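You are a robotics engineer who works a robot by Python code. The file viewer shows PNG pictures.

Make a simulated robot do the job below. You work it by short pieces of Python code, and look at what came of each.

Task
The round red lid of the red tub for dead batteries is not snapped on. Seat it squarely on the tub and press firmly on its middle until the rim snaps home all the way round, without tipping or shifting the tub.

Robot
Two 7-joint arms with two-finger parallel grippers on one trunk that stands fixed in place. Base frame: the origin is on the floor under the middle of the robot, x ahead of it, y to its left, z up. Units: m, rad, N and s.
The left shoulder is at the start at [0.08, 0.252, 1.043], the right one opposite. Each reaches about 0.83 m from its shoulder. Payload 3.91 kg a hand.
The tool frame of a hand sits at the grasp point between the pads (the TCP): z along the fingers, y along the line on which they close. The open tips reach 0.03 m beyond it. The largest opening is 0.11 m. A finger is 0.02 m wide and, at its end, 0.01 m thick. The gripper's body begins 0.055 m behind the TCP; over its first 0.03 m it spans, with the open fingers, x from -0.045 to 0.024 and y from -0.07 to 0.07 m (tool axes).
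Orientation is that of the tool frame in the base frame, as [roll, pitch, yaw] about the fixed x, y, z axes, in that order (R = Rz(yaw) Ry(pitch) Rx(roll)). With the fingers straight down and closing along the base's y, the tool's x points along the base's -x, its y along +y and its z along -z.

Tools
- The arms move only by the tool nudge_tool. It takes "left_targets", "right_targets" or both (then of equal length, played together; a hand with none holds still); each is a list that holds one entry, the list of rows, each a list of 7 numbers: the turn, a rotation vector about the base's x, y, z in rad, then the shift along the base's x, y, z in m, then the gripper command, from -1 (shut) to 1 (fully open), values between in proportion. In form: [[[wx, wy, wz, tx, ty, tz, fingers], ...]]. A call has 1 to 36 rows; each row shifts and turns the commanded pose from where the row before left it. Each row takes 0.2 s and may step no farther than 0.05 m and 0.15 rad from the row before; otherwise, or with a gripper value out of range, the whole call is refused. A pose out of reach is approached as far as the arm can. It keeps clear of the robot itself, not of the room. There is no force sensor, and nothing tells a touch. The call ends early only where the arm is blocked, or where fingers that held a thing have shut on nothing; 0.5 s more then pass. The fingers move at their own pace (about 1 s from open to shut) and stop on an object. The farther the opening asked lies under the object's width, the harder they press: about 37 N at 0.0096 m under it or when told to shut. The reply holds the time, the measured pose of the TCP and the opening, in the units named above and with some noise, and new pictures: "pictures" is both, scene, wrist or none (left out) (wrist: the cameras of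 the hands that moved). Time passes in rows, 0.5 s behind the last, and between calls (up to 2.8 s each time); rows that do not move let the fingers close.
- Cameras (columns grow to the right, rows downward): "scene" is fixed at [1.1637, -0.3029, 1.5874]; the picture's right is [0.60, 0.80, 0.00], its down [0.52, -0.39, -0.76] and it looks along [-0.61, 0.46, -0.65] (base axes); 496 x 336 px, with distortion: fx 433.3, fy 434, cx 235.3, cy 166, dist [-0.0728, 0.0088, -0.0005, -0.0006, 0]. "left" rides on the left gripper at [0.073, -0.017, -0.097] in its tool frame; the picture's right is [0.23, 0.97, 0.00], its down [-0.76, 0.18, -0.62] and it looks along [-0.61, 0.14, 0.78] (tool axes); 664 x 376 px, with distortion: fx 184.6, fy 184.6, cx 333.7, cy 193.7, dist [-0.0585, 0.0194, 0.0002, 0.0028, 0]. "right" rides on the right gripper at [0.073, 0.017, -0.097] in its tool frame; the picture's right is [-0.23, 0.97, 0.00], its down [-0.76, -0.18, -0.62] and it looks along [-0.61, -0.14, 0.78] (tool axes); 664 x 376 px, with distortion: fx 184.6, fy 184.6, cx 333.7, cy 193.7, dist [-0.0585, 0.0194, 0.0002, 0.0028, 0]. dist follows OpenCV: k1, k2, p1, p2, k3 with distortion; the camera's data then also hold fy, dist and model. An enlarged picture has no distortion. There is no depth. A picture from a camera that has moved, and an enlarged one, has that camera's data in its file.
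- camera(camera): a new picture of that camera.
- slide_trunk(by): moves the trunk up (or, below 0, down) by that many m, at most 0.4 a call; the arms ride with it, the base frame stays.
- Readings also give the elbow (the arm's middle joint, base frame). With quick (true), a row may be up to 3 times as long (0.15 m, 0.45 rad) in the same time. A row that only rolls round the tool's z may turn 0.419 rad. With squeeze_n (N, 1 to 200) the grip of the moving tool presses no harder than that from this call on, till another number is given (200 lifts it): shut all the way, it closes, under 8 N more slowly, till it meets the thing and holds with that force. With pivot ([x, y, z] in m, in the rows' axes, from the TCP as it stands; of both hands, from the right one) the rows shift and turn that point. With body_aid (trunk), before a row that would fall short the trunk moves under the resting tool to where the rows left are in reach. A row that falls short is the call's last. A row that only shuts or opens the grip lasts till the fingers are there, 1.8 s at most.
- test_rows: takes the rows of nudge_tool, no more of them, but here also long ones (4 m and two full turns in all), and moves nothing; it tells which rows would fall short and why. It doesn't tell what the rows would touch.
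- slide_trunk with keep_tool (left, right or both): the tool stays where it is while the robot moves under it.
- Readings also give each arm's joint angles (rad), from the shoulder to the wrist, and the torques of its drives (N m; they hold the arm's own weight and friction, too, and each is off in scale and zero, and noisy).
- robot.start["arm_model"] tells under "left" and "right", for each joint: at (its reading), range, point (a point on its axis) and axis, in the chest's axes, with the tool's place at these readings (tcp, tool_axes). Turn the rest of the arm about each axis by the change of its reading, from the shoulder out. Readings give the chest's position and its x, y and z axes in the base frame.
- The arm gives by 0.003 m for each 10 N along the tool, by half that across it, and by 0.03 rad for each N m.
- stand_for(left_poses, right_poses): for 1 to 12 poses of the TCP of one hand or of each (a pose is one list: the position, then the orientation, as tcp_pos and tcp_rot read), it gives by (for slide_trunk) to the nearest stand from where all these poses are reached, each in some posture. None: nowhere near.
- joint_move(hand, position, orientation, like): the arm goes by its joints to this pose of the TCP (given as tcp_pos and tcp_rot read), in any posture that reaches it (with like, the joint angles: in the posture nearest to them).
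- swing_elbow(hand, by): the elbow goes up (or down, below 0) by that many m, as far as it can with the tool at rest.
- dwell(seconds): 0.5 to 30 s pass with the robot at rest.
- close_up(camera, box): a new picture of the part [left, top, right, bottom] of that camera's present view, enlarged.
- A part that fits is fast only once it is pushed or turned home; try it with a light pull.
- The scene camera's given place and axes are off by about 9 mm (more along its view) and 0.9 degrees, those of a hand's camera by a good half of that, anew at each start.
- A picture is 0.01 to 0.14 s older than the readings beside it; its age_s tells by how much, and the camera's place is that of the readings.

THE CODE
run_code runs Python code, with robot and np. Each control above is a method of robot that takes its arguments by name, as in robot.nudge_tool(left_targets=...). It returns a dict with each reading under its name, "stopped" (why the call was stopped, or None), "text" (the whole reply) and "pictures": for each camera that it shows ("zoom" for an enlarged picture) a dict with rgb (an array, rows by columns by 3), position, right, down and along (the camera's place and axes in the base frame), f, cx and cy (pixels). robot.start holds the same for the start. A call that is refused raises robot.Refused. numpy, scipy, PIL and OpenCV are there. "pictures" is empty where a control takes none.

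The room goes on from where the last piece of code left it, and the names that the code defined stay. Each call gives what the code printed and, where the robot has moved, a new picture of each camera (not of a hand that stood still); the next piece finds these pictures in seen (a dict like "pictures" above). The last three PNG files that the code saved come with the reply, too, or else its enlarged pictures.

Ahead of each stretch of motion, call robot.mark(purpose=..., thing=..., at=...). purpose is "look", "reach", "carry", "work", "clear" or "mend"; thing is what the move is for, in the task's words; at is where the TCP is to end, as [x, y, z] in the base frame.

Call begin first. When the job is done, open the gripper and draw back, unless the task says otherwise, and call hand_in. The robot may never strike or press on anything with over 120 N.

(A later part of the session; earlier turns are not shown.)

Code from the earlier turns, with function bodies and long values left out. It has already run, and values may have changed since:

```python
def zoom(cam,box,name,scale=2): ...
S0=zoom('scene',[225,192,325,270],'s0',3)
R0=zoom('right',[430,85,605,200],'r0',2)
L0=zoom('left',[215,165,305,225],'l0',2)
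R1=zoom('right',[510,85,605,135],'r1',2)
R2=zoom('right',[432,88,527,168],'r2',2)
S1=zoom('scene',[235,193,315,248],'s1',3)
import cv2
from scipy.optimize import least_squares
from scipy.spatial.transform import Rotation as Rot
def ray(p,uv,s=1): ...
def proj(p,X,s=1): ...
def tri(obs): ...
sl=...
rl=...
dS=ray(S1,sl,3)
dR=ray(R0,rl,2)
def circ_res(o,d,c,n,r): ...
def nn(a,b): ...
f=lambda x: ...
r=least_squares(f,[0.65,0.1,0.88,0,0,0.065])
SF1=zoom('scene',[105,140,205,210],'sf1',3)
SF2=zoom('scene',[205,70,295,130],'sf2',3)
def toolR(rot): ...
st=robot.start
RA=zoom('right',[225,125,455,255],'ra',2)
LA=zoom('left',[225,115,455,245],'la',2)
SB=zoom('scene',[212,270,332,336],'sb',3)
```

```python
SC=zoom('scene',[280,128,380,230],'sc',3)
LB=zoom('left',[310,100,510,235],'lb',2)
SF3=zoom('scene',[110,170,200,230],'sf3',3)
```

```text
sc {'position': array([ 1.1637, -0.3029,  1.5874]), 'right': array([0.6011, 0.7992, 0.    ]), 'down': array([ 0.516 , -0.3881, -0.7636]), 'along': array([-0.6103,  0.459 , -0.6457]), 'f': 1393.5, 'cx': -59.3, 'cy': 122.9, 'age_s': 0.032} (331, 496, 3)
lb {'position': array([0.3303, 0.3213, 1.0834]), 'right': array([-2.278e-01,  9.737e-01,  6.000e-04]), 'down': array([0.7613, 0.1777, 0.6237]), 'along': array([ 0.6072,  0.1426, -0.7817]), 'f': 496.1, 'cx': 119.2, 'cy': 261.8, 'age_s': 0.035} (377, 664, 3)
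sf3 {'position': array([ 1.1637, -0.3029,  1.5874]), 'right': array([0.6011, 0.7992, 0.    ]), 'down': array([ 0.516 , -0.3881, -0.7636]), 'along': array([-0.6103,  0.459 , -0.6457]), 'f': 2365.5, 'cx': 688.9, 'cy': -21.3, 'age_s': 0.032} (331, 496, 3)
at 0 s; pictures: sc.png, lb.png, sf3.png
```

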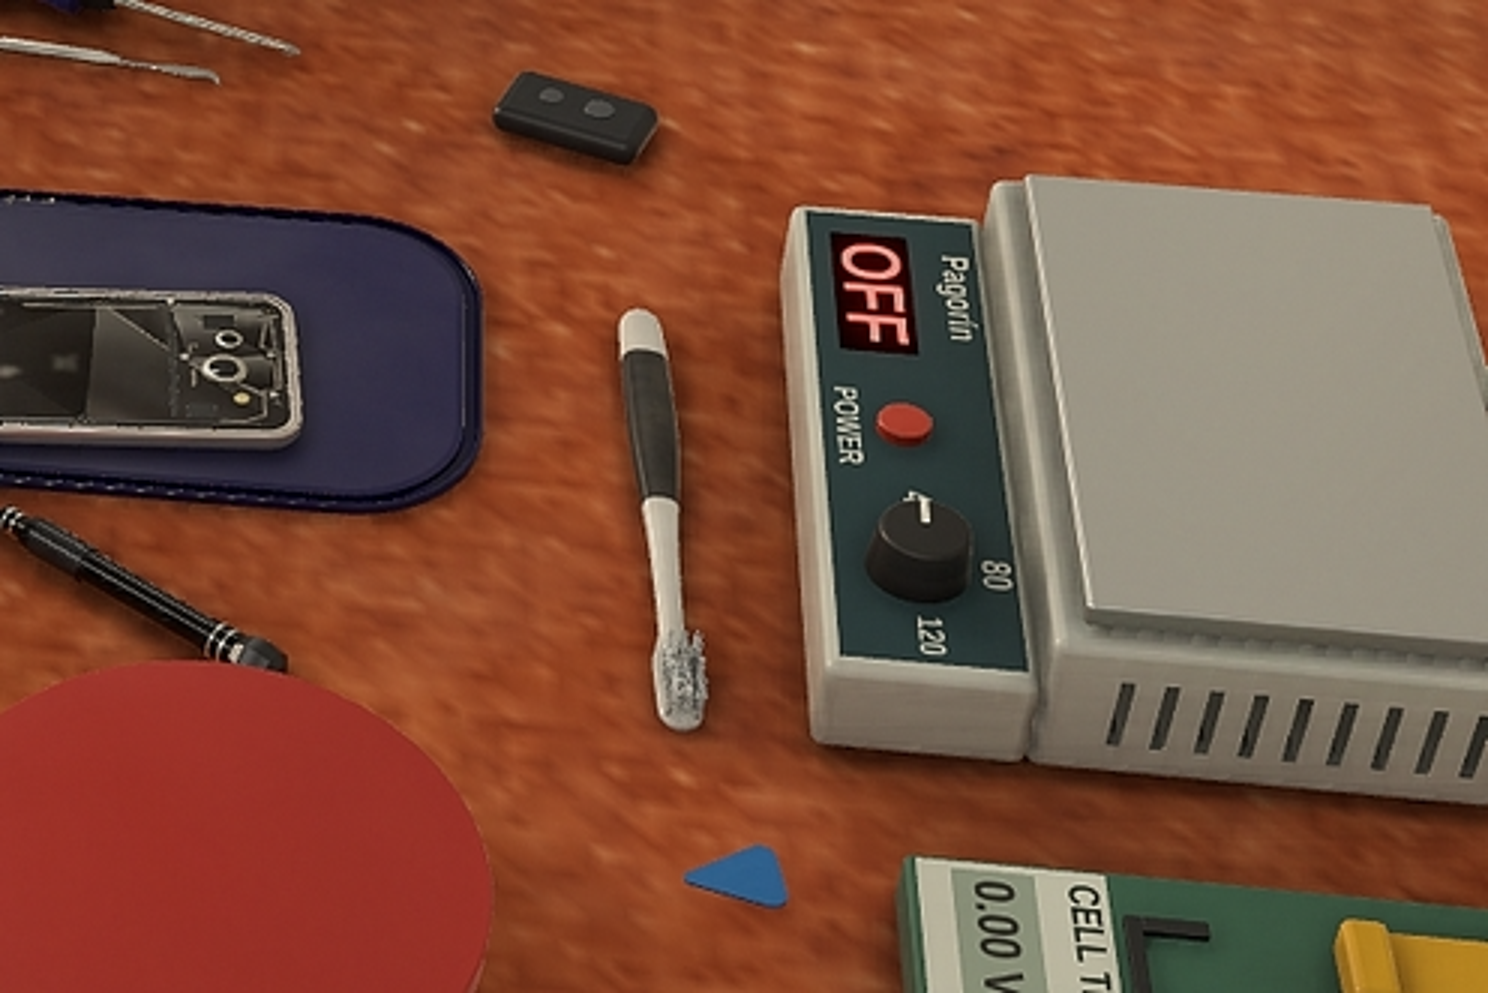

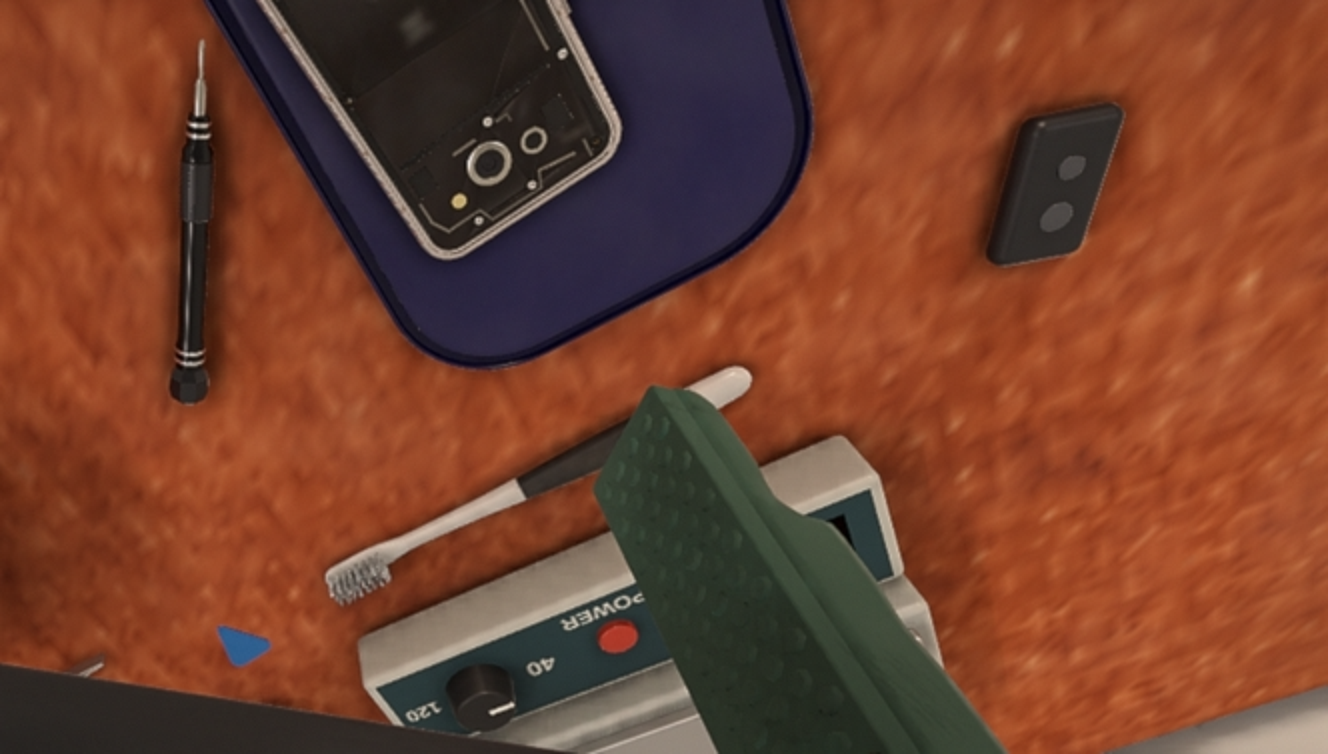

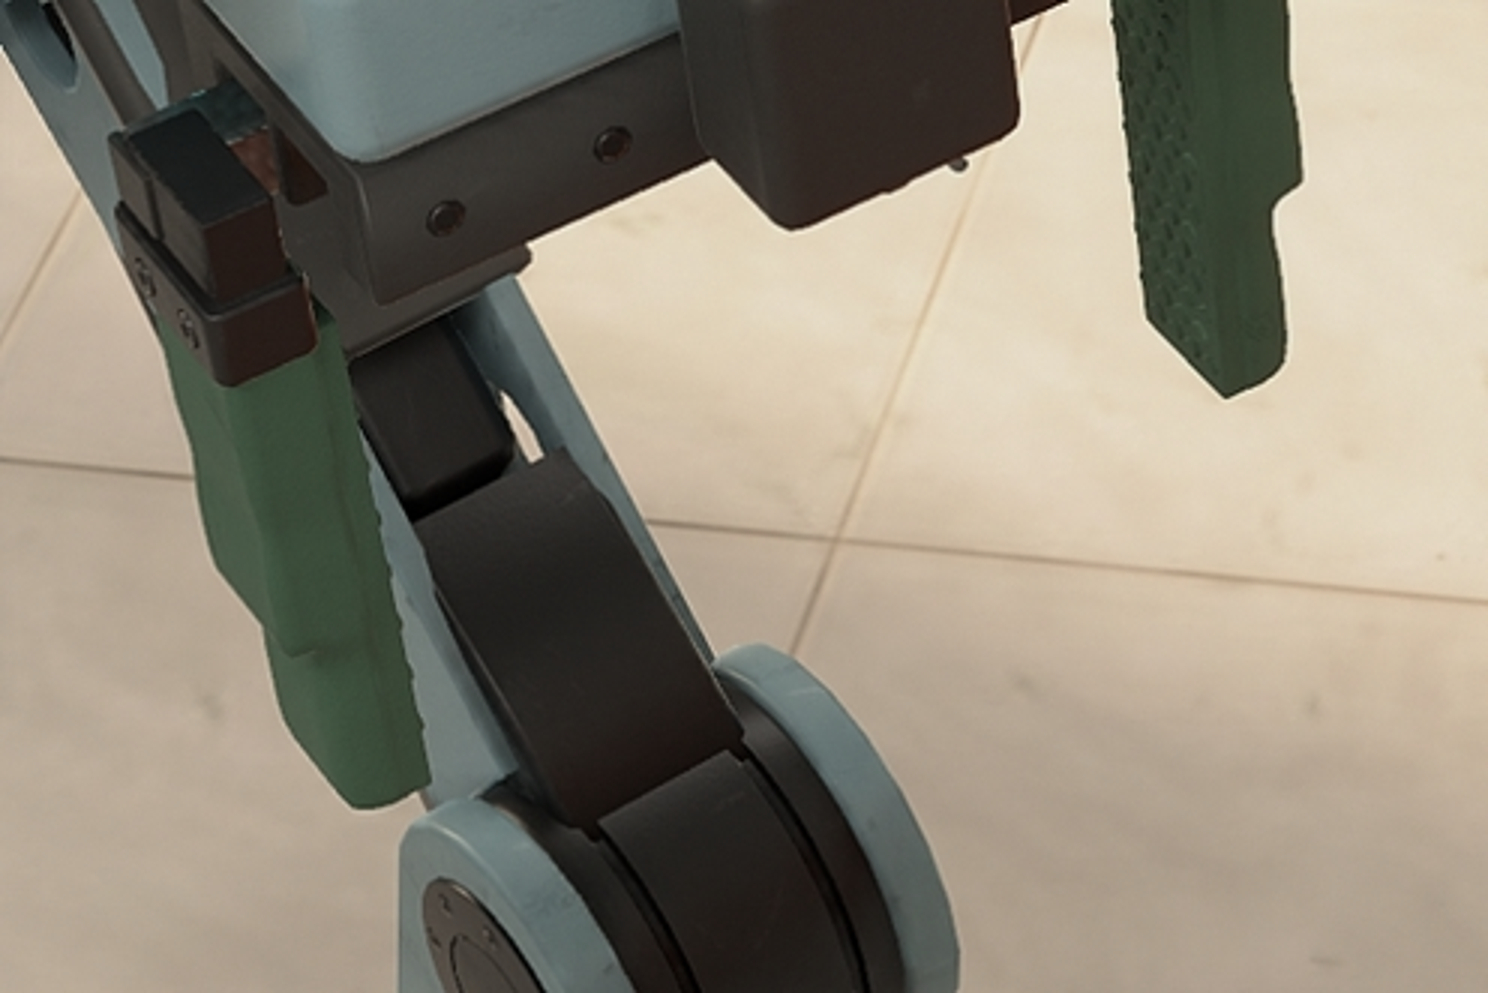

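```python
def corr(p,e):
    q=dict(p);M=np.stack([p['right'],p['down'],p['along']],1)
    M2=M@Rot.from_rotvec(e[3:]).as_matrix()
    q['position']=p['position']+M@e[:3];q['right'],q['down'],q['along']=M2.T
    return q
def tp(h,v,s=None):
    s=s or st
    return np.array(s[h+'_tcp_pos'])+toolR(s[h+'_tcp_rot'])@np.array(v)
# (cam idx, pic, scale, uv)
known=[(0,SF1,3,(1160,766),'right',(-1,1)),(0,SF1,3,(1091,697),'right',(1,1)),(0,SF3,3,(1227,399),'right',(-1,1)),(0,SF3,3,(1147,319),'right',(1,1)),(0,SF3,3,(432,783),'right',(-1,-1)),
(0,SF2,3,(1088,671),'left',(-1,1)),(0,SF2,3,(1011,622),'left',(1,1)),(0,SF2,3,(549,896),'left',(-1,-1)),
(1,RA,2,(1096,110),'right',(1,1)),(1,RA,2,(1088,252),'right',(-1,1)),(1,RA,2,(200,295),'right',(1,-1)),(1,RA,2,(264,408),'right',(-1,-1)),
(2,LA,2,(1062,313),'left',(1,1)),(2,LA,2,(1001,422),'left',(-1,1)),(2,LA,2,(240,134),'left',(1,-1)),(2,LA,2,(241,268),'left',(-1,-1))]
pts={'lTL':[(0,S0,3,(458,598)),(1,R2,2,(469,637))],'lBL':[(0,S0,3,(463,770)),(1,R2,2,(344,517))],
'pk1':[(0,SC,3,(685,878)),(2,LA,2,(610,564))],
'pk2':[(0,SC,3,(765,847)),(2,LA,2,(664,583)),(1,R1,2,(1305,358))],
'b1':[(0,SB,3,(272,366)),(1,RA,2,(947,250))],'b2':[(0,SB,3,(201,534)),(1,RA,2,(867,311))],'b3':[(0,SB,3,(703,499)),(1,RA,2,(1070,376))],'b4':[(0,SB,3,(644,676)),(1,RA,2,(991,428))],
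'c1':[(0,SB,3,(168,702)),(1,RA,2,(813,369))],'c2':[(0,SB,3,(372,760)),(1,RA,2,(873,417))],
'pow':[(0,SC,3,(905,422)),(2,LB,2,(619,638))],'fob1':[(0,SC,3,(551,95)),(2,LB,2,(1072,168))],'fob2':[(0,SC,3,(598,107)),(2,LB,2,(1056,217))],
'flash':[(0,SC,3,(241,399)),(2,LB,2,(459,201))],'lens':[(0,SC,3,(228,338)),(2,LB,2,(533,140))],'pan':[(0,SC,3,(840,655)),(2,LB,2,(376,686))],'pan2':[(0,SC,3,(806,210)),(2,LB,2,(870,488))],
'tw':[(0,S0,3,(1305,511)),(2,L0,2,(1282,665))]}
names=list(pts)
X0=np.array([tri([(p['position'],ray(p,uv,s)[0]) for c,p,s,uv in pts[n]])[0] for n in names])
sideS=[(383,490),(388,600),(395,710),(1053,550),(1030,660),(1008,750)]
sideS1=[(230,670),(238,820),(246,980),(1186,765),(1163,880),(1141,985)]
sideR=[(850,49),(1000,71),(1200,100),(1320,117)]
sideL=[(962,490),(945,570),(928,645)]
baseS=[(470,865),(540,918),(620,950),(720,963),(820,948),(900,905)]
baseR=[(690,46),(600,79),(500,136),(400,225),(330,320),(292,410),(284,480)]
baseL=[(630,160),(720,184),(800,220),(880,280),(940,350)]
rimR=[(330,312),(460,277),(580,256),(700,250),(810,267),(890,295)]
labT=[(400,880),(500,932),(600,964),(750,983),(900,962),(1000,925),(1080,880)]
labB=[(520,818),(600,852),(720,871),(840,853),(920,820)]
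def side_res(o,d,cx,cy,rf):
    # distance of ray from vertical axis and height at closest approach
    v=np.array([cx,cy])-o[:2];t=(d[:,:2]@v)/(d[:,:2]**2).sum(1);X=o+t[:,None]*d
    return np.linalg.norm(X[:,:2]-[cx,cy],axis=1)-rf(X[:,2])
Z=np.array([0,0,1.])
def res(x,verbose=False):
    E=x[:18].reshape(3,6);lid=x[18:24];tub=x[24:32];fg=x[32:34];X=x[34:34+3*len(names)].reshape(-1,3)
    o={}
    o['prior']=np.r_[E[0]/[.007,.007,.012,.016,.016,.016],E[1]/[.004,.004,.005,.009,.009,.009],E[2]/[.004,.004,.005,.009,.009,.009],(fg-[.01,.03])/.001]
    def e3(c,p,s,uv,P):
        q=corr(p,E[c]);d=ray(q,uv,s)[0];v=P-q['position'];return v-d*(v@d)
    o['known']=np.concatenate([e3(c,p,s,uv,tp(h,(a*fg[0],b*.055,fg[1])))/.0007 for c,p,s,uv,h,(a,b) in known])
    o['pts']=np.concatenate([e3(c,p,s,uv,X[i])/.0006 for i,n in enumerate(names) for c,p,s,uv in pts[n]])
    def od(c,p,uv,s):
        q=corr(p,E[c]);return q['position'],ray(q,uv,s)
    n=nn(*lid[3:5])
    o['lid']=np.r_[circ_res(*od(0,S1,sl,3),lid[:3],n,lid[5]),circ_res(*od(1,R0,rl,2),lid[:3],n,lid[5])]/.0006
    cx,cy,rb,rt,zb,zt,zl1,zl2=tub
    rf=lambda z:rb+(rt-rb)*(z-zb)/(zt-zb)
    o['side']=np.concatenate([side_res(*od(*a),cx,cy,rf) for a in((0,S0,sideS,3),(0,S1,sideS1,3),(1,R2,sideR,2),(2,L0,sideL,2))])/.0006
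    o['base']=np.concatenate([circ_res(*od(*a),np.array([cx,cy,zb]),Z,rb) for a in((0,S0,baseS,3),(1,R2,baseR,2),(2,L0,baseL,2))])/.0008
    o['rim']=circ_res(*od(1,R1,rimR,2),np.array([cx,cy,zt]),Z,rt)/.0005
    o['lab']=np.r_[circ_res(*od(0,S1,labT,3),np.array([cx,cy,zl1]),Z,rf(zl1)+.0003),circ_res(*od(0,S0,labB,3),np.array([cx,cy,zl2]),Z,rf(zl2)+.0003),X[0,2]-zl1,X[1,2]-zl2]/.0007
    zz=X[4:10,2];o['flat']=np.r_[(zz-zz.mean())/.0006,(X[2,2]-X[3,2])/.001,(zz.mean()-X[2,2]-.003)/.002]
    if verbose:
        for k in o:print(k,np.sqrt(np.mean(o[k]**2)).round(2),np.abs(o[k]).max().round(2))
    return np.concatenate(list(o.values()))
x0=np.r_[np.zeros(18),.65,.2,.86,.03,-.05,.069,.65,.2,.06,.065,.75,.85,.82,.77,.01,.03,X0.ravel()]
B=least_squares(res,x0,x_scale=.01)
np.set_printoptions(precision=4,suppress=True,linewidth=150)
res(B.x,True);sd=np.sqrt(np.diag(np.linalg.inv(B.jac.T@B.jac)))
print(B.x[:18].reshape(3,6));print('lid',B.x[18:24],sd[18:24]);print('tub',B.x[24:32],sd[24:32]);print(B.x[32:34])
for n,X in zip(names,B.x[34:].reshape(-1,3)):print(n,X)
```

```text
prior 0.95 3.02
known 0.47 1.2
pts 0.24 0.75
lid 0.65 1.73
side 0.37 0.79
base 0.58 1.86
rim 0.15 0.22
lab 0.47 1.01
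flat 0.25 0.45
[[ 0.0075 -0.0051  0.0137  0.0163  0.0016  0.0012]
 [-0.002  -0.0022  0.0151  0.0087 -0.0022 -0.0024]
 [-0.0036  0.0023  0.0054 -0.0016 -0.0022 -0.0045]]
lid [ 0.6562  0.2028  0.8582  0.0508 -0.0504  0.0687] [0.0006 0.0007 0.0013 0.0042 0.0044 0.0002]
tub [0.6524 0.206  0.0602 0.0657 0.7461 0.8519 0.8252 0.7748] [0.0008 0.0008 0.0003 0.0004 0.0015 0.0014 0.0014 0.0014]
[0.0095 0.0294]
lTL [0.6537 0.1413 0.8251]
lBL [0.6539 0.1443 0.775 ]
pk1 [0.66   0.3843 0.7454]
pk2 [0.6651 0.4108 0.7457]
b1 [0.701  0.0521 0.7475]
b2 [0.7211 0.0212 0.7475]
b3 [0.7699 0.0971 0.7477]
b4 [0.7903 0.0661 0.7477]
c1 [ 0.744  -0.0024  0.7474]
c2 [0.774  0.0189 0.7474]
pow [0.5908 0.5427 0.783 ]
fob1 [0.3824 0.6064 0.756 ]
fob2 [0.3975 0.6132 0.7564]
flash [0.4389 0.417  0.7542]
lens [0.4145 0.4328 0.7552]
pan [0.6465 0.4539 0.78  ]
pan2 [0.4987 0.6004 0.7798]
tw [0.6892 0.3352 0.7499]
at 0 s; pictures: none, as the robot has not moved
```

```python
E=B.x[:18].reshape(3,6).copy();lid0=B.x[18:24].copy();tub0=B.x[24:32].copy()
C=tub0[:2];ang=np.radians(-43);u=np.array([np.cos(ang),np.sin(ang)])
def P(rad,z): return np.r_[C+u*rad,z]
def bez(cp,n,ease=True):
    cp=np.array(cp,float);t=np.linspace(0,1,400)
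    from scipy.special import comb
    k=len(cp)-1;c=sum(comb(k,i)*(t**i*(1-t)**(k-i))[:,None]*cp[i] for i in range(k+1))
    s=np.r_[0,np.cumsum(np.linalg.norm(np.diff(c,axis=0),axis=1))];s/=s[-1]
    q=np.linspace(0,1,n+1)
    if ease:q=.35*q+.65*(1-np.cos(np.pi*q))/2
    return np.stack([np.interp(q,s,c[:,i]) for i in range(3)],1),q
def rows(cp,n,w=(0,0,0),g=-1,g0=None,ease=True):
    c,q=bez(cp,n,ease);g0=g if g0 is None else g0
    return [[*map(float,np.array(w)*(q[i+1]-q[i])),*map(float,c[i+1]-c[i]),float(g0+(g-g0)*min(1,(i+1)/(n*.7)))] for i in range(n)]
p0=np.array(st['left_tcp_pos'])
Rg=Rot.from_euler('xyz',[np.pi,0,np.pi+ang]);w=(Rg*Rot.from_euler('xyz',st['left_tcp_rot']).inv()).as_rotvec();print(w)
A=P(-.03,.955)
r1=rows([p0,A],9,w,-1,1)
r2=rows([A,P(.098,.95),P(.098,.93),P(.098,.868)],8)
r3=rows([P(.098,.868),P(.079,.868)],3)
r4=rows([P(.079,.868),P(.10,.92),P(0,.94),P(0,.87)],8)
print(robot.test_rows(left_targets=[r1+r2+r3+r4])['text'])
print(st['arm_model']['left'])
```

```text
[ 0.0011 -0.0015 -0.7521]
left hand would fall short: row 9, 10, 11, 12, 13, 14, 15 (row 9: joint 2 at its end (1 is at the shoulder); short by 0.015 m and 0.035 rad; another posture of the arm reaches the last pose; with body_aid the robot looks for a place from which the rows are in reach)
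{'at': [0.22044, 2.0848, 0.57212, 2.13838, 2.05809, -1.44409, 0.7744], 'range': [[-1.15192, 2.96706], [-0.40143, 2.56563], [-2.56563, 2.56563], [0.03491, 2.51327], [-2.86234, 2.86234], [-2.00713, 2.00713], [-3.00197, 3.00197]], 'point': [[0.02, 0.182, 0.0], [0.02, 0.252, 0.0], [0.0093, 0.3389, 0.0479], [0.0057, 0.5338, 0.179], [0.0797, 0.4835, 0.2295], [0.2182, 0.3388, 0.2891], [0.2484, 0.3388, 0.2431]], 'axis': [[0.0, -1.0, 0.0], [0.9758, 0.0, 0.2187], [0.1075, -0.8708, -0.4798], [0.6884, 0.4134, -0.596], [-0.6626, 0.6926, -0.285], [-0.5829, -0.7159, -0.3843], [-0.5502, -0.0003, 0.8351]], 'slides': [False, False, False, False, False, False, False], 'tcp': [0.3227, 0.3388, 0.1304], 'tool_axes': [[-0.8351, -0.0014, -0.5502], [-0.0014, 1.0, -0.0005], [0.5502, 0.0003, -0.8351]]}
at 0 s; pictures: scene
```

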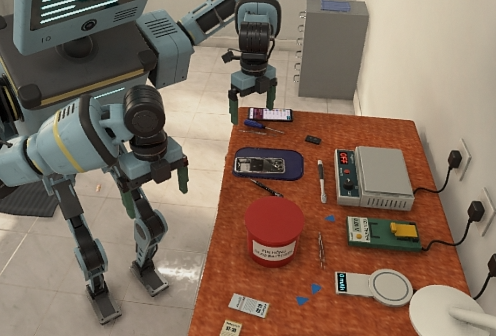

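```python
def fk(h,q,s=None,full=False):
    s=s or st;m=st['arm_model'][h];T=np.eye(4);pp=[];ax=[]
    for a,p,q0,qi in zip(m['axis'],m['point'],m['at'],q):
        a=np.array(a)/np.linalg.norm(a);p=np.array(p);pp.append(T[:3,:3]@p+T[:3,3]);ax.append(T[:3,:3]@a)
        R=Rot.from_rotvec(a*(qi-q0)).as_matrix();M=np.eye(4);M[:3,:3]=R;M[:3,3]=p-R@p;T=T@M
    Rc=np.array(s['chest axes']).T;pc=np.array(s['chest position'])
    t=Rc@(T[:3,:3]@m['tcp']+T[:3,3])+pc;R=Rc@T[:3,:3]@np.array(m['tool_axes']).T
    if full:return t,R,np.array(pp)@Rc.T+pc,np.array(ax)@Rc.T
    return t,R
for h in('left','right'):
    print(h,*fk(h,st[h+'_joint angles'],full=True),sep='\n');print(st['arm_model'][h]['range'])
def ik(h,pos,R,q0,wq=1e-3):
    rg=np.array(st['arm_model'][h]['range'])
    def f(q):
        t,Rq=fk(h,q);return np.r_[t-pos,.3*Rot.from_matrix(Rq@R.T).as_rotvec(),wq*(q-q0)]
    r=least_squares(f,np.clip(q0,rg[:,0]+.031,rg[:,1]-.031),bounds=(rg[:,0]+.03,rg[:,1]-.03));return r.x,np.linalg.norm(r.fun[:6])
for h in('left','right'):
  for pos in(A,P(.098,.92),P(.098,.868),P(0,.88)):
    q,e=ik(h,pos,Rg.as_matrix(),np.array(st[h+'_joint angles']));print(h,pos,q,round(e,4),fk(h,q,full=True)[2][3])
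```

```text
left
[0.4047 0.339  0.9851]
[[-1.     -0.0024  0.0008]
 [-0.0023  1.      0.0007]
 [-0.0008  0.0007 -1.    ]]
[[0.0799 0.1822 1.0427]
 [0.0799 0.2522 1.0427]
 [0.0973 0.3391 1.0887]
 [0.1665 0.5338 1.2003]
 [0.2561 0.4836 1.2017]
 [0.4046 0.3389 1.1751]
 [0.4045 0.3389 1.1201]]
[[ 0.0004 -1.      0.    ]
 [ 0.9351  0.0003 -0.3543]
 [-0.1743 -0.8702 -0.4607]
 [ 0.2467  0.4144 -0.876 ]
 [-0.7103  0.6923  0.1273]
 [-0.6979 -0.7161 -0.001 ]
 [-0.0008 -0.0007  1.    ]]
[[-1.15192, 2.96706], [-0.40143, 2.56563], [-2.56563, 2.56563], [0.03491, 2.51327], [-2.86234, 2.86234], [-2.00713, 2.00713], [-3.00197, 3.00197]]
right
[ 0.5557 -0.031   0.9949]
[[-0.9999 -0.0002  0.0015]
 [-0.0001  1.      0.0006]
 [-0.0015  0.0006 -0.9999]]
[[ 0.0801 -0.1818  1.0427]
 [ 0.0801 -0.2518  1.0427]
 [ 0.1776 -0.2703  1.0535]
 [ 0.4095 -0.2852  1.0877]
 [ 0.4747 -0.2124  1.1194]
 [ 0.5554 -0.0311  1.1848]
 [ 0.5555 -0.031   1.1298]]
[[ 0.0004 -1.      0.    ]
 [ 0.1106  0.     -0.9938]
 [ 0.9766 -0.1855  0.1087]
 [-0.1574 -0.2723  0.9492]
 [ 0.3861  0.8677  0.3131]
 [-0.9135  0.4069 -0.0011]
 [ 0.0015  0.0006 -1.    ]]
[[-1.15192, 2.96706], [-0.40143, 2.56563], [-2.56563, 2.56563], [0.03491, 2.51327], [-2.86234, 2.86234], [-2.00713, 2.00713], [-3.00197, 3.00197]]
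left [0.6304 0.2265 0.955 ] [-0.8027  2.5356  1.5698  1.3193  1.6904 -1.678  -0.0294] 0.0181 [0.3654 0.4172 1.0964]
left [0.724  0.1392 0.92  ] [-0.8859  2.5356  1.5705  1.3653  1.6207 -1.4304  0.0118] 0.1216 [0.3689 0.4172 1.0725]
left [0.724  0.1392 0.868 ] [-0.9702  2.5356  1.5705  1.3697  1.563  -1.3745  0.015 ] 0.1195 [0.3704 0.4172 1.048 ]
left [0.6524 0.206  0.88  ] [-0.9404  2.5356  1.5702  1.3454  1.597  -1.5397 -0.0109] 0.0372 [0.3701 0.4172 1.0567]
right [0.6304 0.2265 0.955 ] [ 2.3384 -0.3714 -1.5703  0.6267 -1.4313  1.5041 -1.385 ] 0.0942 [ 0.3741 -0.1029  1.0978]
right [0.724  0.1392 0.92  ] [ 2.2569 -0.3714 -1.5695  0.3331 -1.5217  1.4774 -1.6834] 0.0977 [ 0.3776 -0.1029  1.0737]
right [0.724  0.1392 0.868 ] [ 2.1733 -0.3714 -1.5699  0.3376 -1.5752  1.4185 -1.6804] 0.0954 [ 0.3792 -0.1029  1.0487]
right [0.6524 0.206  0.88  ] [ 2.1981 -0.3714 -1.5705  0.5714 -1.55    1.4421 -1.4467] 0.0881 [ 0.3789 -0.1029  1.0561]
at 0 s; pictures: none, as the robot has not moved
```

```python
qL=np.array(st['left_joint angles'])
A=P(-.035,.965)
for q1 in(1.2,1.4,1.6,1.8,2.0,2.2):
    rg=np.array(st['arm_model']['left']['range'])
    def f(q):
        t,Rq=fk('left',q);return np.r_[t-A,.3*Rot.from_matrix(Rq@Rg.as_matrix().T).as_rotvec(),.02*(q[0]-q1)]
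    r=least_squares(f,[q1,.5,-1,1.3,1.5,-1.5,0],bounds=(rg[:,0]+.03,rg[:,1]-.03));q=r.x
    print('q',q,np.linalg.norm(r.fun[:6]).round(4),'elbow',fk('left',q,full=True)[2][3])
    for s in(.25,.5,.75):
        t,R,pp,_=fk('left',qL+(q-qL)*s,full=True);print('   ',t,R[:,2],pp[3])
    qq=q
    for pos in(P(.098,.92),P(.098,.868),P(0,.88)):
        qq,e=ik('left',pos,Rg.as_matrix(),qq);print('     ->',qq,round(e,4),fk('left',qq,full=True)[2][3])
```

```text
q [ 2.0894  0.4904 -1.0805  1.2282  1.3489 -1.9771 -0.0735] 0.0017 elbow [0.3861 0.3858 1.0374]
    [0.423  0.4704 0.9732] [ 0.148  -0.1725 -0.9739] [0.1047 0.5822 1.089 ]
    [0.473  0.4745 0.8993] [ 0.1254 -0.3642 -0.9229] [0.1583 0.5698 0.9744]
    [0.5634 0.3636 0.8825] [-0.0103 -0.3606 -0.9327] [0.2849 0.4991 0.9496]
     -> [ 2.2246 -0.089  -1.2013  0.188   1.2242 -1.6856 -0.4846] 0.0124 [0.4073 0.195  1.0771]
     -> [ 2.1445 -0.0901 -1.2088  0.1871  1.211  -1.6116 -0.4858] 0.0096 [0.4089 0.1945 1.0506]
     -> [ 2.1868 -0.0515 -1.2218  0.0649  1.2296 -1.7264 -0.6379] 0.0564 [0.4103 0.2071 1.0642]
q [ 2.0911  0.4902 -1.0826  1.2269  1.3504 -1.9771 -0.0737] 0.0013 elbow [0.3862 0.3857 1.0379]
    [0.423  0.4705 0.9732] [ 0.1479 -0.1729 -0.9738] [0.1046 0.5822 1.0889]
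    [0.473  0.4745 0.8992] [ 0.125  -0.3649 -0.9226] [0.1584 0.5697 0.9744]
    [0.5635 0.3634 0.8826] [-0.0112 -0.361  -0.9325] [0.2851 0.499  0.9498]
     -> [ 2.2246 -0.089  -1.2019  0.188   1.2248 -1.6855 -0.4846] 0.0124 [0.4073 0.195  1.0771]
     -> [ 2.1446 -0.09   -1.2098  0.1871  1.2119 -1.6115 -0.4858] 0.0096 [0.4089 0.1945 1.0506]
     -> [ 2.1868 -0.0515 -1.2228  0.0649  1.2306 -1.7263 -0.6379] 0.0564 [0.4103 0.2071 1.0642]
q [ 2.0928  0.4899 -1.0848  1.2256  1.352  -1.9771 -0.0738] 0.0009 elbow [0.3862 0.3856 1.0383]
    [0.423  0.4705 0.9732] [ 0.1478 -0.1734 -0.9737] [0.1046 0.5822 1.0889]
    [0.4731 0.4744 0.8992] [ 0.1245 -0.3657 -0.9224] [0.1585 0.5697 0.9744]
    [0.5635 0.3632 0.8827] [-0.012  -0.3614 -0.9324] [0.2852 0.499  0.95  ]
     -> [ 2.2248 -0.0889 -1.204   0.188   1.2269 -1.6853 -0.4845] 0.0124 [0.4073 0.195  1.0771]
     -> [ 2.1447 -0.09   -1.2113  0.1871  1.2135 -1.6113 -0.4857] 0.0096 [0.4089 0.1945 1.0506]
     -> [ 2.1868 -0.0514 -1.2238  0.0649  1.2316 -1.7263 -0.6379] 0.0564 [0.4103 0.2071 1.0642]
q [ 2.0945  0.4896 -1.0869  1.2243  1.3535 -1.9771 -0.074 ] 0.0005 elbow [0.3863 0.3855 1.0388]
    [0.423  0.4705 0.9732] [ 0.1476 -0.1739 -0.9737] [0.1046 0.5822 1.0889]
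    [0.4731 0.4743 0.8991] [ 0.1241 -0.3665 -0.9221] [0.1586 0.5697 0.9744]
    [0.5636 0.3631 0.8828] [-0.0128 -0.3618 -0.9322] [0.2854 0.4989 0.9502]
     -> [ 2.2248 -0.0889 -1.2038  0.188   1.2267 -1.6854 -0.4845] 0.0124 [0.4073 0.195  1.0771]
     -> [ 2.1448 -0.09   -1.212   0.1871  1.2142 -1.6113 -0.4857] 0.0096 [0.4089 0.1945 1.0506]
     -> [ 2.1868 -0.0514 -1.2245  0.0649  1.2323 -1.7263 -0.6379] 0.0564 [0.4103 0.2071 1.0641]
q [ 2.0962  0.4894 -1.089   1.223   1.3551 -1.9771 -0.0742] 0.0002 elbow [0.3863 0.3854 1.0393]
    [0.423  0.4706 0.9731] [ 0.1475 -0.1743 -0.9736] [0.1046 0.5822 1.0889]
    [0.4732 0.4742 0.8991] [ 0.1237 -0.3673 -0.9219] [0.1587 0.5697 0.9744]
    [0.5637 0.3629 0.8828] [-0.0137 -0.3622 -0.932 ] [0.2856 0.4988 0.9504]
     -> [ 2.2252 -0.0888 -1.2085  0.188   1.2314 -1.6849 -0.4844] 0.0124 [0.4073 0.195  1.0771]
     -> [ 2.1452 -0.0898 -1.2165  0.1871  1.2187 -1.6108 -0.4856] 0.0096 [0.4089 0.1945 1.0506]
     -> [ 2.187  -0.0514 -1.2289  0.0649  1.2367 -1.7261 -0.6379] 0.0564 [0.4103 0.2071 1.0641]
q [ 2.2     0.5255 -1.2868  1.2224  1.5027 -1.8736 -0.0585] 0.0 elbow [0.3814 0.3944 1.0654]
    [0.4218 0.4654 0.9689] [ 0.1364 -0.2081 -0.9686] [0.1034 0.582  1.091 ]
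    [0.4746 0.4593 0.8954] [ 0.1068 -0.4186 -0.9019] [0.1596 0.5707 0.9805]
    [0.5635 0.3457 0.883 ] [-0.0356 -0.3965 -0.9174] [0.2871 0.5028 0.9658]
     -> [ 2.2402 -0.0845 -1.3791  0.188   1.4037 -1.6686 -0.4801] 0.0124 [0.4073 0.195  1.0771]
     -> [ 2.1603 -0.0857 -1.3889  0.187   1.3924 -1.5945 -0.4811] 0.0096 [0.4089 0.1945 1.0506]
     -> [ 2.1921 -0.05   -1.3999  0.0649  1.4081 -1.7205 -0.6364] 0.0564 [0.4104 0.2062 1.0608]
at 0 s; pictures: none, as the robot has not moved
```

```python
v=np.array([-u[1],u[0],0]);u3=np.r_[u,0]
def Rl(deg): return Rot.from_rotvec(-v*np.radians(deg))*Rg
print(Rl(15).as_matrix())
for A in(P(-.035,.985),P(-.035,1.0),P(-.06,.985),np.array([.55,.29,.985])):
  for q1 in(1.5,1.9,2.2):
    def f(q):
        t,Rq=fk('left',q);return np.r_[t-A,.3*Rot.from_matrix(Rq@Rl(15).as_matrix().T).as_rotvec(),.005*(q[0]-q1)]
    r=least_squares(f,[q1,.5,-1,1.3,1.5,-1.5,0],bounds=(rg[:,0]+.08,rg[:,1]-.08));q=r.x
    T=np.array([fk('left',qL+(q-qL)*s)[0] for s in np.linspace(0,1,21)])
    d=(A-p0)/np.linalg.norm(A-p0)
    print(A,'q',q,'minz',T[:,2].min().round(3),'dev',np.linalg.norm(np.cross(T-p0,d),axis=1).max().round(3),'len',np.linalg.norm(np.diff(T,axis=0),axis=1).sum().round(3))
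e15=Rl(15).as_euler('xyz');e0=Rg.as_euler('xyz')
print(robot.stand_for(left_poses=[[*P(.098,.868),*e15],[*P(.098,.93),*e15],[*P(0,.87),*e0]])['text'])
print(robot.stand_for(left_poses=[[*P(.098,.868),*e0],[*P(.098,.93),*e0],[*P(0,.87),*e0]])['text'])
```

```text
[[-0.7064  0.682   0.1893]
 [ 0.6588  0.7314 -0.1765]
 [-0.2588  0.     -0.9659]]
[0.6268 0.2299 0.985 ] q [ 1.9339  0.5351 -0.7791  1.4115  1.2353 -1.9271 -0.0571] minz 0.91 dev 0.164 len 0.526
[0.6268 0.2299 0.985 ] q [ 1.9342  0.5351 -0.7794  1.4114  1.2355 -1.9271 -0.057 ] minz 0.91 dev 0.164 len 0.526
[0.6268 0.2299 0.985 ] q [ 2.2     0.6711 -1.2562  1.4113  1.5548 -1.6542 -0.0076] minz 0.91 dev 0.144 len 0.488
[0.6268 0.2299 1.    ] q [ 1.9837  0.5401 -0.8123  1.3909  1.2723 -1.9271 -0.0507] minz 0.917 dev 0.162 len 0.526
[0.6268 0.2299 1.    ] q [ 1.9839  0.5401 -0.8126  1.3907  1.2725 -1.9271 -0.0506] minz 0.917 dev 0.162 len 0.526
[0.6268 0.2299 1.    ] q [ 2.2     0.653  -1.2059  1.3906  1.5398 -1.7027 -0.0123] minz 0.918 dev 0.146 len 0.495
[0.6085 0.247  0.985 ] q [ 1.9186  0.6137 -0.7842  1.5013  1.2931 -1.9271 -0.0288] minz 0.918 dev 0.152 len 0.482
[0.6085 0.247  0.985 ] q [ 1.9189  0.6138 -0.7846  1.5011  1.2933 -1.9271 -0.0288] minz 0.918 dev 0.152 len 0.482
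[0.6085 0.247  0.985 ] q [ 2.2     0.7483 -1.2592  1.5011  1.5801 -1.654   0.0088] minz 0.918 dev 0.135 len 0.45
[0.55  0.29  0.985] q [ 1.8564  0.8265 -0.7497  1.746   1.437  -1.9271  0.0399] minz 0.939 dev 0.122 len 0.366
[0.55  0.29  0.985] q [ 1.9     0.8554 -0.8197  1.7458  1.4727 -1.8835  0.0453] minz 0.939 dev 0.12 len 0.362
[0.55  0.29  0.985] q [ 2.2     0.9651 -1.2539  1.7458  1.6504 -1.6541  0.0475] minz 0.938 dev 0.111 len 0.348
by: None
by: None
at 0 s; pictures: scene
```

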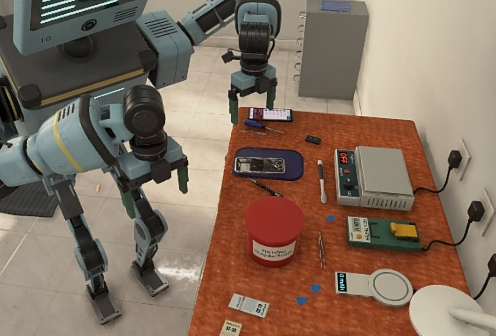

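```python
for nm,pos in(('pre',P(.098,.868)),('prehi',P(.098,.92)),('push',P(.085,.868)),('mid',P(0,.87)),('midhi',P(0,.92)),('A',P(-.035,.985)),('A2',np.array([.55,.29,.985]))):
    for d in(0,15,25):
        q,e=ik('left',pos,Rl(d).as_matrix(),np.array([2.1,.5,-1.2,1.2,1.5,-1.6,0]),wq=3e-3)
        print(nm,d,robot.stand_for(left_poses=[[*map(float,pos),*map(float,Rl(d).as_euler('xyz'))]])['text'],q,round(e,4))
```

```text
pre 0 by: None [ 2.1563 -0.0813 -1.3569  0.1976  1.3603 -1.5987 -0.4763] 0.0096
pre 15 by: -0.1 [ 2.0644  0.2374 -1.2936  0.7957  1.3855 -1.4357 -0.2197] 0.0001
pre 25 by: -0.1 [ 1.9964  0.3645 -1.2428  1.0175  1.3637 -1.2888 -0.1467] 0.0
prehi 0 by: None [ 2.2365 -0.0817 -1.3464  0.1953  1.3711 -1.6725 -0.477 ] 0.0124
prehi 15 by: None [ 2.147   0.2217 -1.2749  0.7644  1.4106 -1.5137 -0.2267] 0.0001
prehi 25 by: 0.0 [ 2.0779  0.3544 -1.2216  1.0014  1.3944 -1.3696 -0.1431] 0.0
push 0 by: None [ 2.1485 -0.0315 -1.3596  0.2802  1.3661 -1.6228 -0.4452] 0.001
push 15 by: -0.1 [ 2.0513  0.2966 -1.2906  0.8968  1.3837 -1.4457 -0.1798] 0.0
push 25 by: -0.1 [ 1.984   0.4127 -1.2383  1.0936  1.3605 -1.2965 -0.1198] 0.0
mid 0 by: -0.1 [ 2.0684  0.4427 -1.3452  1.1177  1.4182 -1.7065 -0.0949] 0.0
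mid 15 by: -0.1 [ 1.9874  0.5989 -1.2594  1.3532  1.3968 -1.4894 -0.034 ] 0.0
mid 25 by: 0.0 [ 1.9166  0.688  -1.2028  1.4773  1.3725 -1.329  -0.0154] 0.0
midhi 0 by: 0.0 [ 2.1463  0.4287 -1.3221  1.0919  1.4503 -1.7857 -0.1014] 0.0
midhi 15 by: 0.0 [ 2.067   0.586  -1.2328  1.3343  1.4378 -1.573  -0.0324] 0.0
midhi 25 by: 0.0 [ 1.9975  0.6766 -1.1739  1.465   1.4171 -1.4163 -0.0089] 0.0
A 0 by: 0.0 [ 2.2333  0.5117 -1.278   1.1946  1.5132 -1.9053 -0.0673] 0.0
A 15 by: 0.0 [ 2.1555  0.6582 -1.1821  1.4112  1.5104 -1.6944 -0.0091] 0.0
A 25 by: 0.0 [ 2.0868  0.7474 -1.1195  1.5352  1.4979 -1.5381  0.011 ] 0.0
A2 0 by: 0.0 [ 2.1883  0.8091 -1.2216  1.597   1.6073 -1.9446  0.0482] 0.0
A2 15 by: 0.0 [ 2.1075  0.9435 -1.1256  1.7456  1.6032 -1.716   0.0509] 0.0
A2 25 by: 0.0 [ 2.0408  1.0359 -1.0723  1.8353  1.6032 -1.5375  0.0411] 0.0
at 0 s; pictures: scene
```

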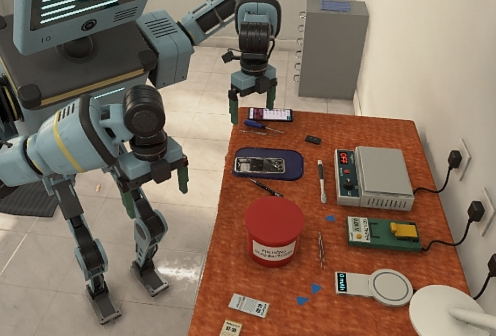

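```python
R0L=Rot.from_euler('xyz',st['left_tcp_rot'])
for nm,pos in(('pre',P(.092,.868)),('prehi',P(.085,.905)),('mid',P(0,.87))):
    for d in(0,10,15,20):
        ww=(Rl(d)*R0L.inv()).as_rotvec()
        print(nm,d,robot.test_rows(left_targets=[rows([p0,pos],14,ww,-1,1)])['text'],robot.stand_for(left_poses=[[*map(float,pos),*map(float,Rl(d).as_euler('xyz'))]])['text'])
```

```text
pre 0 left hand would fall short: row 9, 10, 11, 12, 13, 14 (row 9: joint 2 at its end (1 is at the shoulder); short by 0.017 m and 0.035 rad; the last pose is in reach with the trunk moved by -0.05 m; with body_aid the robot looks for a place from which the rows are in reach) by: None
pre 10 left hand would fall short: row 10, 11, 12, 13, 14 (row 10: joint 2 at its end (1 is at the shoulder); short by 0.024 m and 0.052 rad; another posture of the arm reaches the last pose; with body_aid the robot looks for a place from which the rows are in reach) by: None
pre 15 left hand would fall short: row 10, 11, 12, 13, 14 (row 10: joint 2 at its end (1 is at the shoulder); short by 0.008 m and 0.017 rad; another posture of the arm reaches the last pose; with body_aid the robot looks for a place from which the rows are in reach) by: -0.1
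pre 20 left hand would fall short: row 11, 12, 13, 14 (row 11: joint 2 at its end (1 is at the shoulder); short by 0.021 m and 0.035 rad; another posture of the arm reaches the last pose; with body_aid the robot looks for a place from which the rows are in reach) by: -0.1
prehi 0 left hand would fall short: row 9, 10, 11, 12, 13, 14 (row 9: joint 2 at its end (1 is at the shoulder); short by 0.014 m and 0.035 rad; the last pose is in reach with the trunk moved by -0.05 m; with body_aid the robot looks for a place from which the rows are in reach) by: None
prehi 10 left hand would fall short: row 10, 11, 12, 13, 14 (row 10: joint 2 at its end (1 is at the shoulder); short by 0.02 m and 0.035 rad; another posture of the arm reaches the last pose; with body_aid the robot looks for a place from which the rows are in reach) by: None
prehi 15 left hand would fall short: row 10, 11, 12, 13, 14 (row 10: joint 2 at its end (1 is at the shoulder); short by 0.005 m and 0.017 rad; another posture of the arm reaches the last pose; with body_aid the robot looks for a place from which the rows are in reach) by: 0.0
prehi 20 left hand would fall short: row 11, 12, 13, 14 (row 11: joint 2 at its end (1 is at the shoulder); short by 0.017 m and 0.035 rad; another posture of the arm reaches the last pose; with body_aid the robot looks for a place from which the rows are in reach) by: 0.0
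mid 0 left hand would fall short: row 12, 13, 14 (row 12: joint 2 at its end (1 is at the shoulder); short by 0.016 m and 0.035 rad; another posture of the arm reaches the last pose; with body_aid the robot looks for a place from which the rows are in reach) by: -0.1
mid 10 every row is in reach by: -0.1
mid 15 every row is in reach by: -0.1
mid 20 every row is in reach by: -0.1
at 0 s; pictures: scene
```

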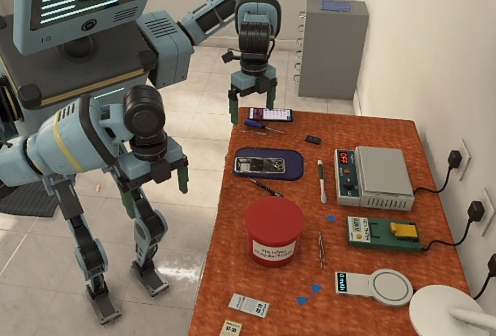

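```python
LEAN=12
A2=np.array([.55,.29,.985])
q,e=ik('left',A2,Rl(LEAN).as_matrix(),np.array([2.1,.9,-1.12,1.7,1.6,-1.7,0.05]),wq=3e-3);print(q,e)
robot.mark(purpose='reach',thing='round red lid of the tub for dead batteries',at=[float(a) for a in P(.092,.868)])
s1=robot.joint_move(hand='left',position=[*map(float,A2)],orientation=[*map(float,Rl(LEAN).as_euler('xyz'))],like=[*map(float,q)])
print(s1['text'])
```

```text
[ 2.1208  0.915  -1.1368  1.7173  1.6011 -1.7685  0.0522] 2.336581387598373e-06
clock: 4.9
left_tcp_pos: [0.5495, 0.291, 0.9847]
left_tcp_rot: [-3.14, 0.211, 2.393]
left_finger_gap: 0.1099
left_joint angles: [2.087, 0.908, -1.087, 1.719, 1.581, -1.792, 0.054]
left_joint torques: [17.04, 0.66, 7.85, 0.58, 0.13, 0.1, 0.14]
left_elbow: [0.3066, 0.4971, 1.0411]
right_tcp_pos: [0.5562, -0.0315, 0.9957]
right_tcp_rot: [-3.14, 0.001, 3.142]
right_finger_gap: 0.1099
right_joint angles: [2.265, 0.185, -1.29, 1.316, -1.538, 1.89, -1.99]
right_joint torques: [20.17, 1.02, 8.38, 0.01, 0.02, 0.1, 0.11]
right_elbow: [0.408, -0.2869, 1.0887]
trunk travel left (down, up): [-0.305, 0.21]
chest position: [0.0637, -0.0005, 1.0532]
chest axes: [[0.8347, 0.0, -0.5507], [0.0, 1.0, 0.0], [0.5507, 0.0, 0.8347]]
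at 5 s; pictures: scene, left
```

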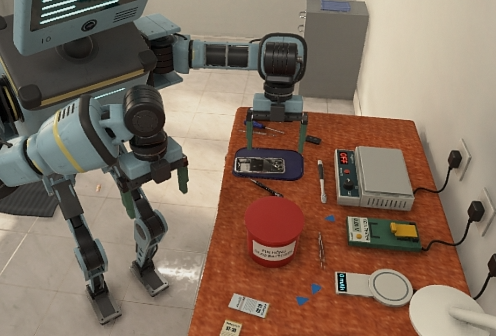

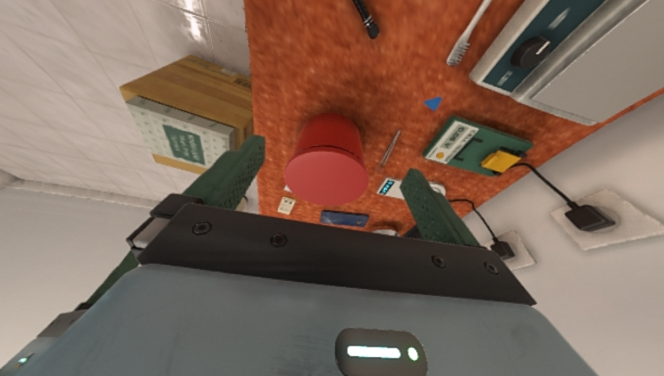

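```python
L1=zoom('left',[270,108,385,210],'l1',2)
L2=zoom('left',[275,135,380,195],'l2',2)
SF4=zoom('scene',[232,110,322,170],'sf4',3)
def circle(c,n,r,N=90):
    a=np.cross(n,[0,1,0]);a/=np.linalg.norm(a);b=np.cross(n,a);t=np.linspace(0,2*np.pi,N,endpoint=False)
    return np.array(c)+r*(np.cos(t)[:,None]*a+np.sin(t)[:,None]*b)
def overlay(name,p,s,sets):
    im=cv2.imread(name+'.png')
    for X,col in sets:
        for uv in proj(p,X,s):cv2.circle(im,tuple(int(round(a)) for a in uv),1,col,-1)
    cv2.imwrite(name+'.png',im)
overlay('l1',corr(L1,E[2]),2,[(circle(lid0[:3],nn(*lid0[3:5]),lid0[5]),(0,255,255)),(circle([*C,tub0[5]],Z,tub0[3]),(255,255,0)),(circle([*C,tub0[4]],Z,tub0[2]),(0,255,0))])
overlay('sf4',corr(SF4,E[0]),3,[(np.array([tp('left',(a*.0095,b*.055,.0294),s1) for a in(-1,1) for b in(-1,1)]),(0,255,255))])
```

```text
l1 {'position': array([0.4711, 0.3401, 1.0653]), 'right': array([ 0.4998,  0.8649, -0.046 ]), 'down': array([ 0.5697, -0.2883,  0.7695]), 'along': array([ 0.6523, -0.4108, -0.637 ]), 'f': 668.6, 'cx': 356.0, 'cy': 317.0, 'age_s': 0.046} (377, 664, 3)
l2 {'position': array([0.4711, 0.3401, 1.0653]), 'right': array([ 0.4998,  0.8649, -0.046 ]), 'down': array([ 0.5697, -0.2883,  0.7695]), 'along': array([ 0.6523, -0.4108, -0.637 ]), 'f': 1143.5, 'cx': 372.4, 'cy': 368.6, 'age_s': 0.046} (377, 664, 3)
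sf4 {'position': array([ 1.1637, -0.3029,  1.5874]), 'right': array([0.6011, 0.7992, 0.    ]), 'down': array([ 0.516 , -0.3881, -0.7636]), 'along': array([-0.6103,  0.459 , -0.6457]), 'f': 2377.0, 'cx': 18.3, 'cy': 308.1, 'age_s': 0.043} (331, 496, 3)
at 5 s; pictures: l2.png, l1.png, sf4.png
```

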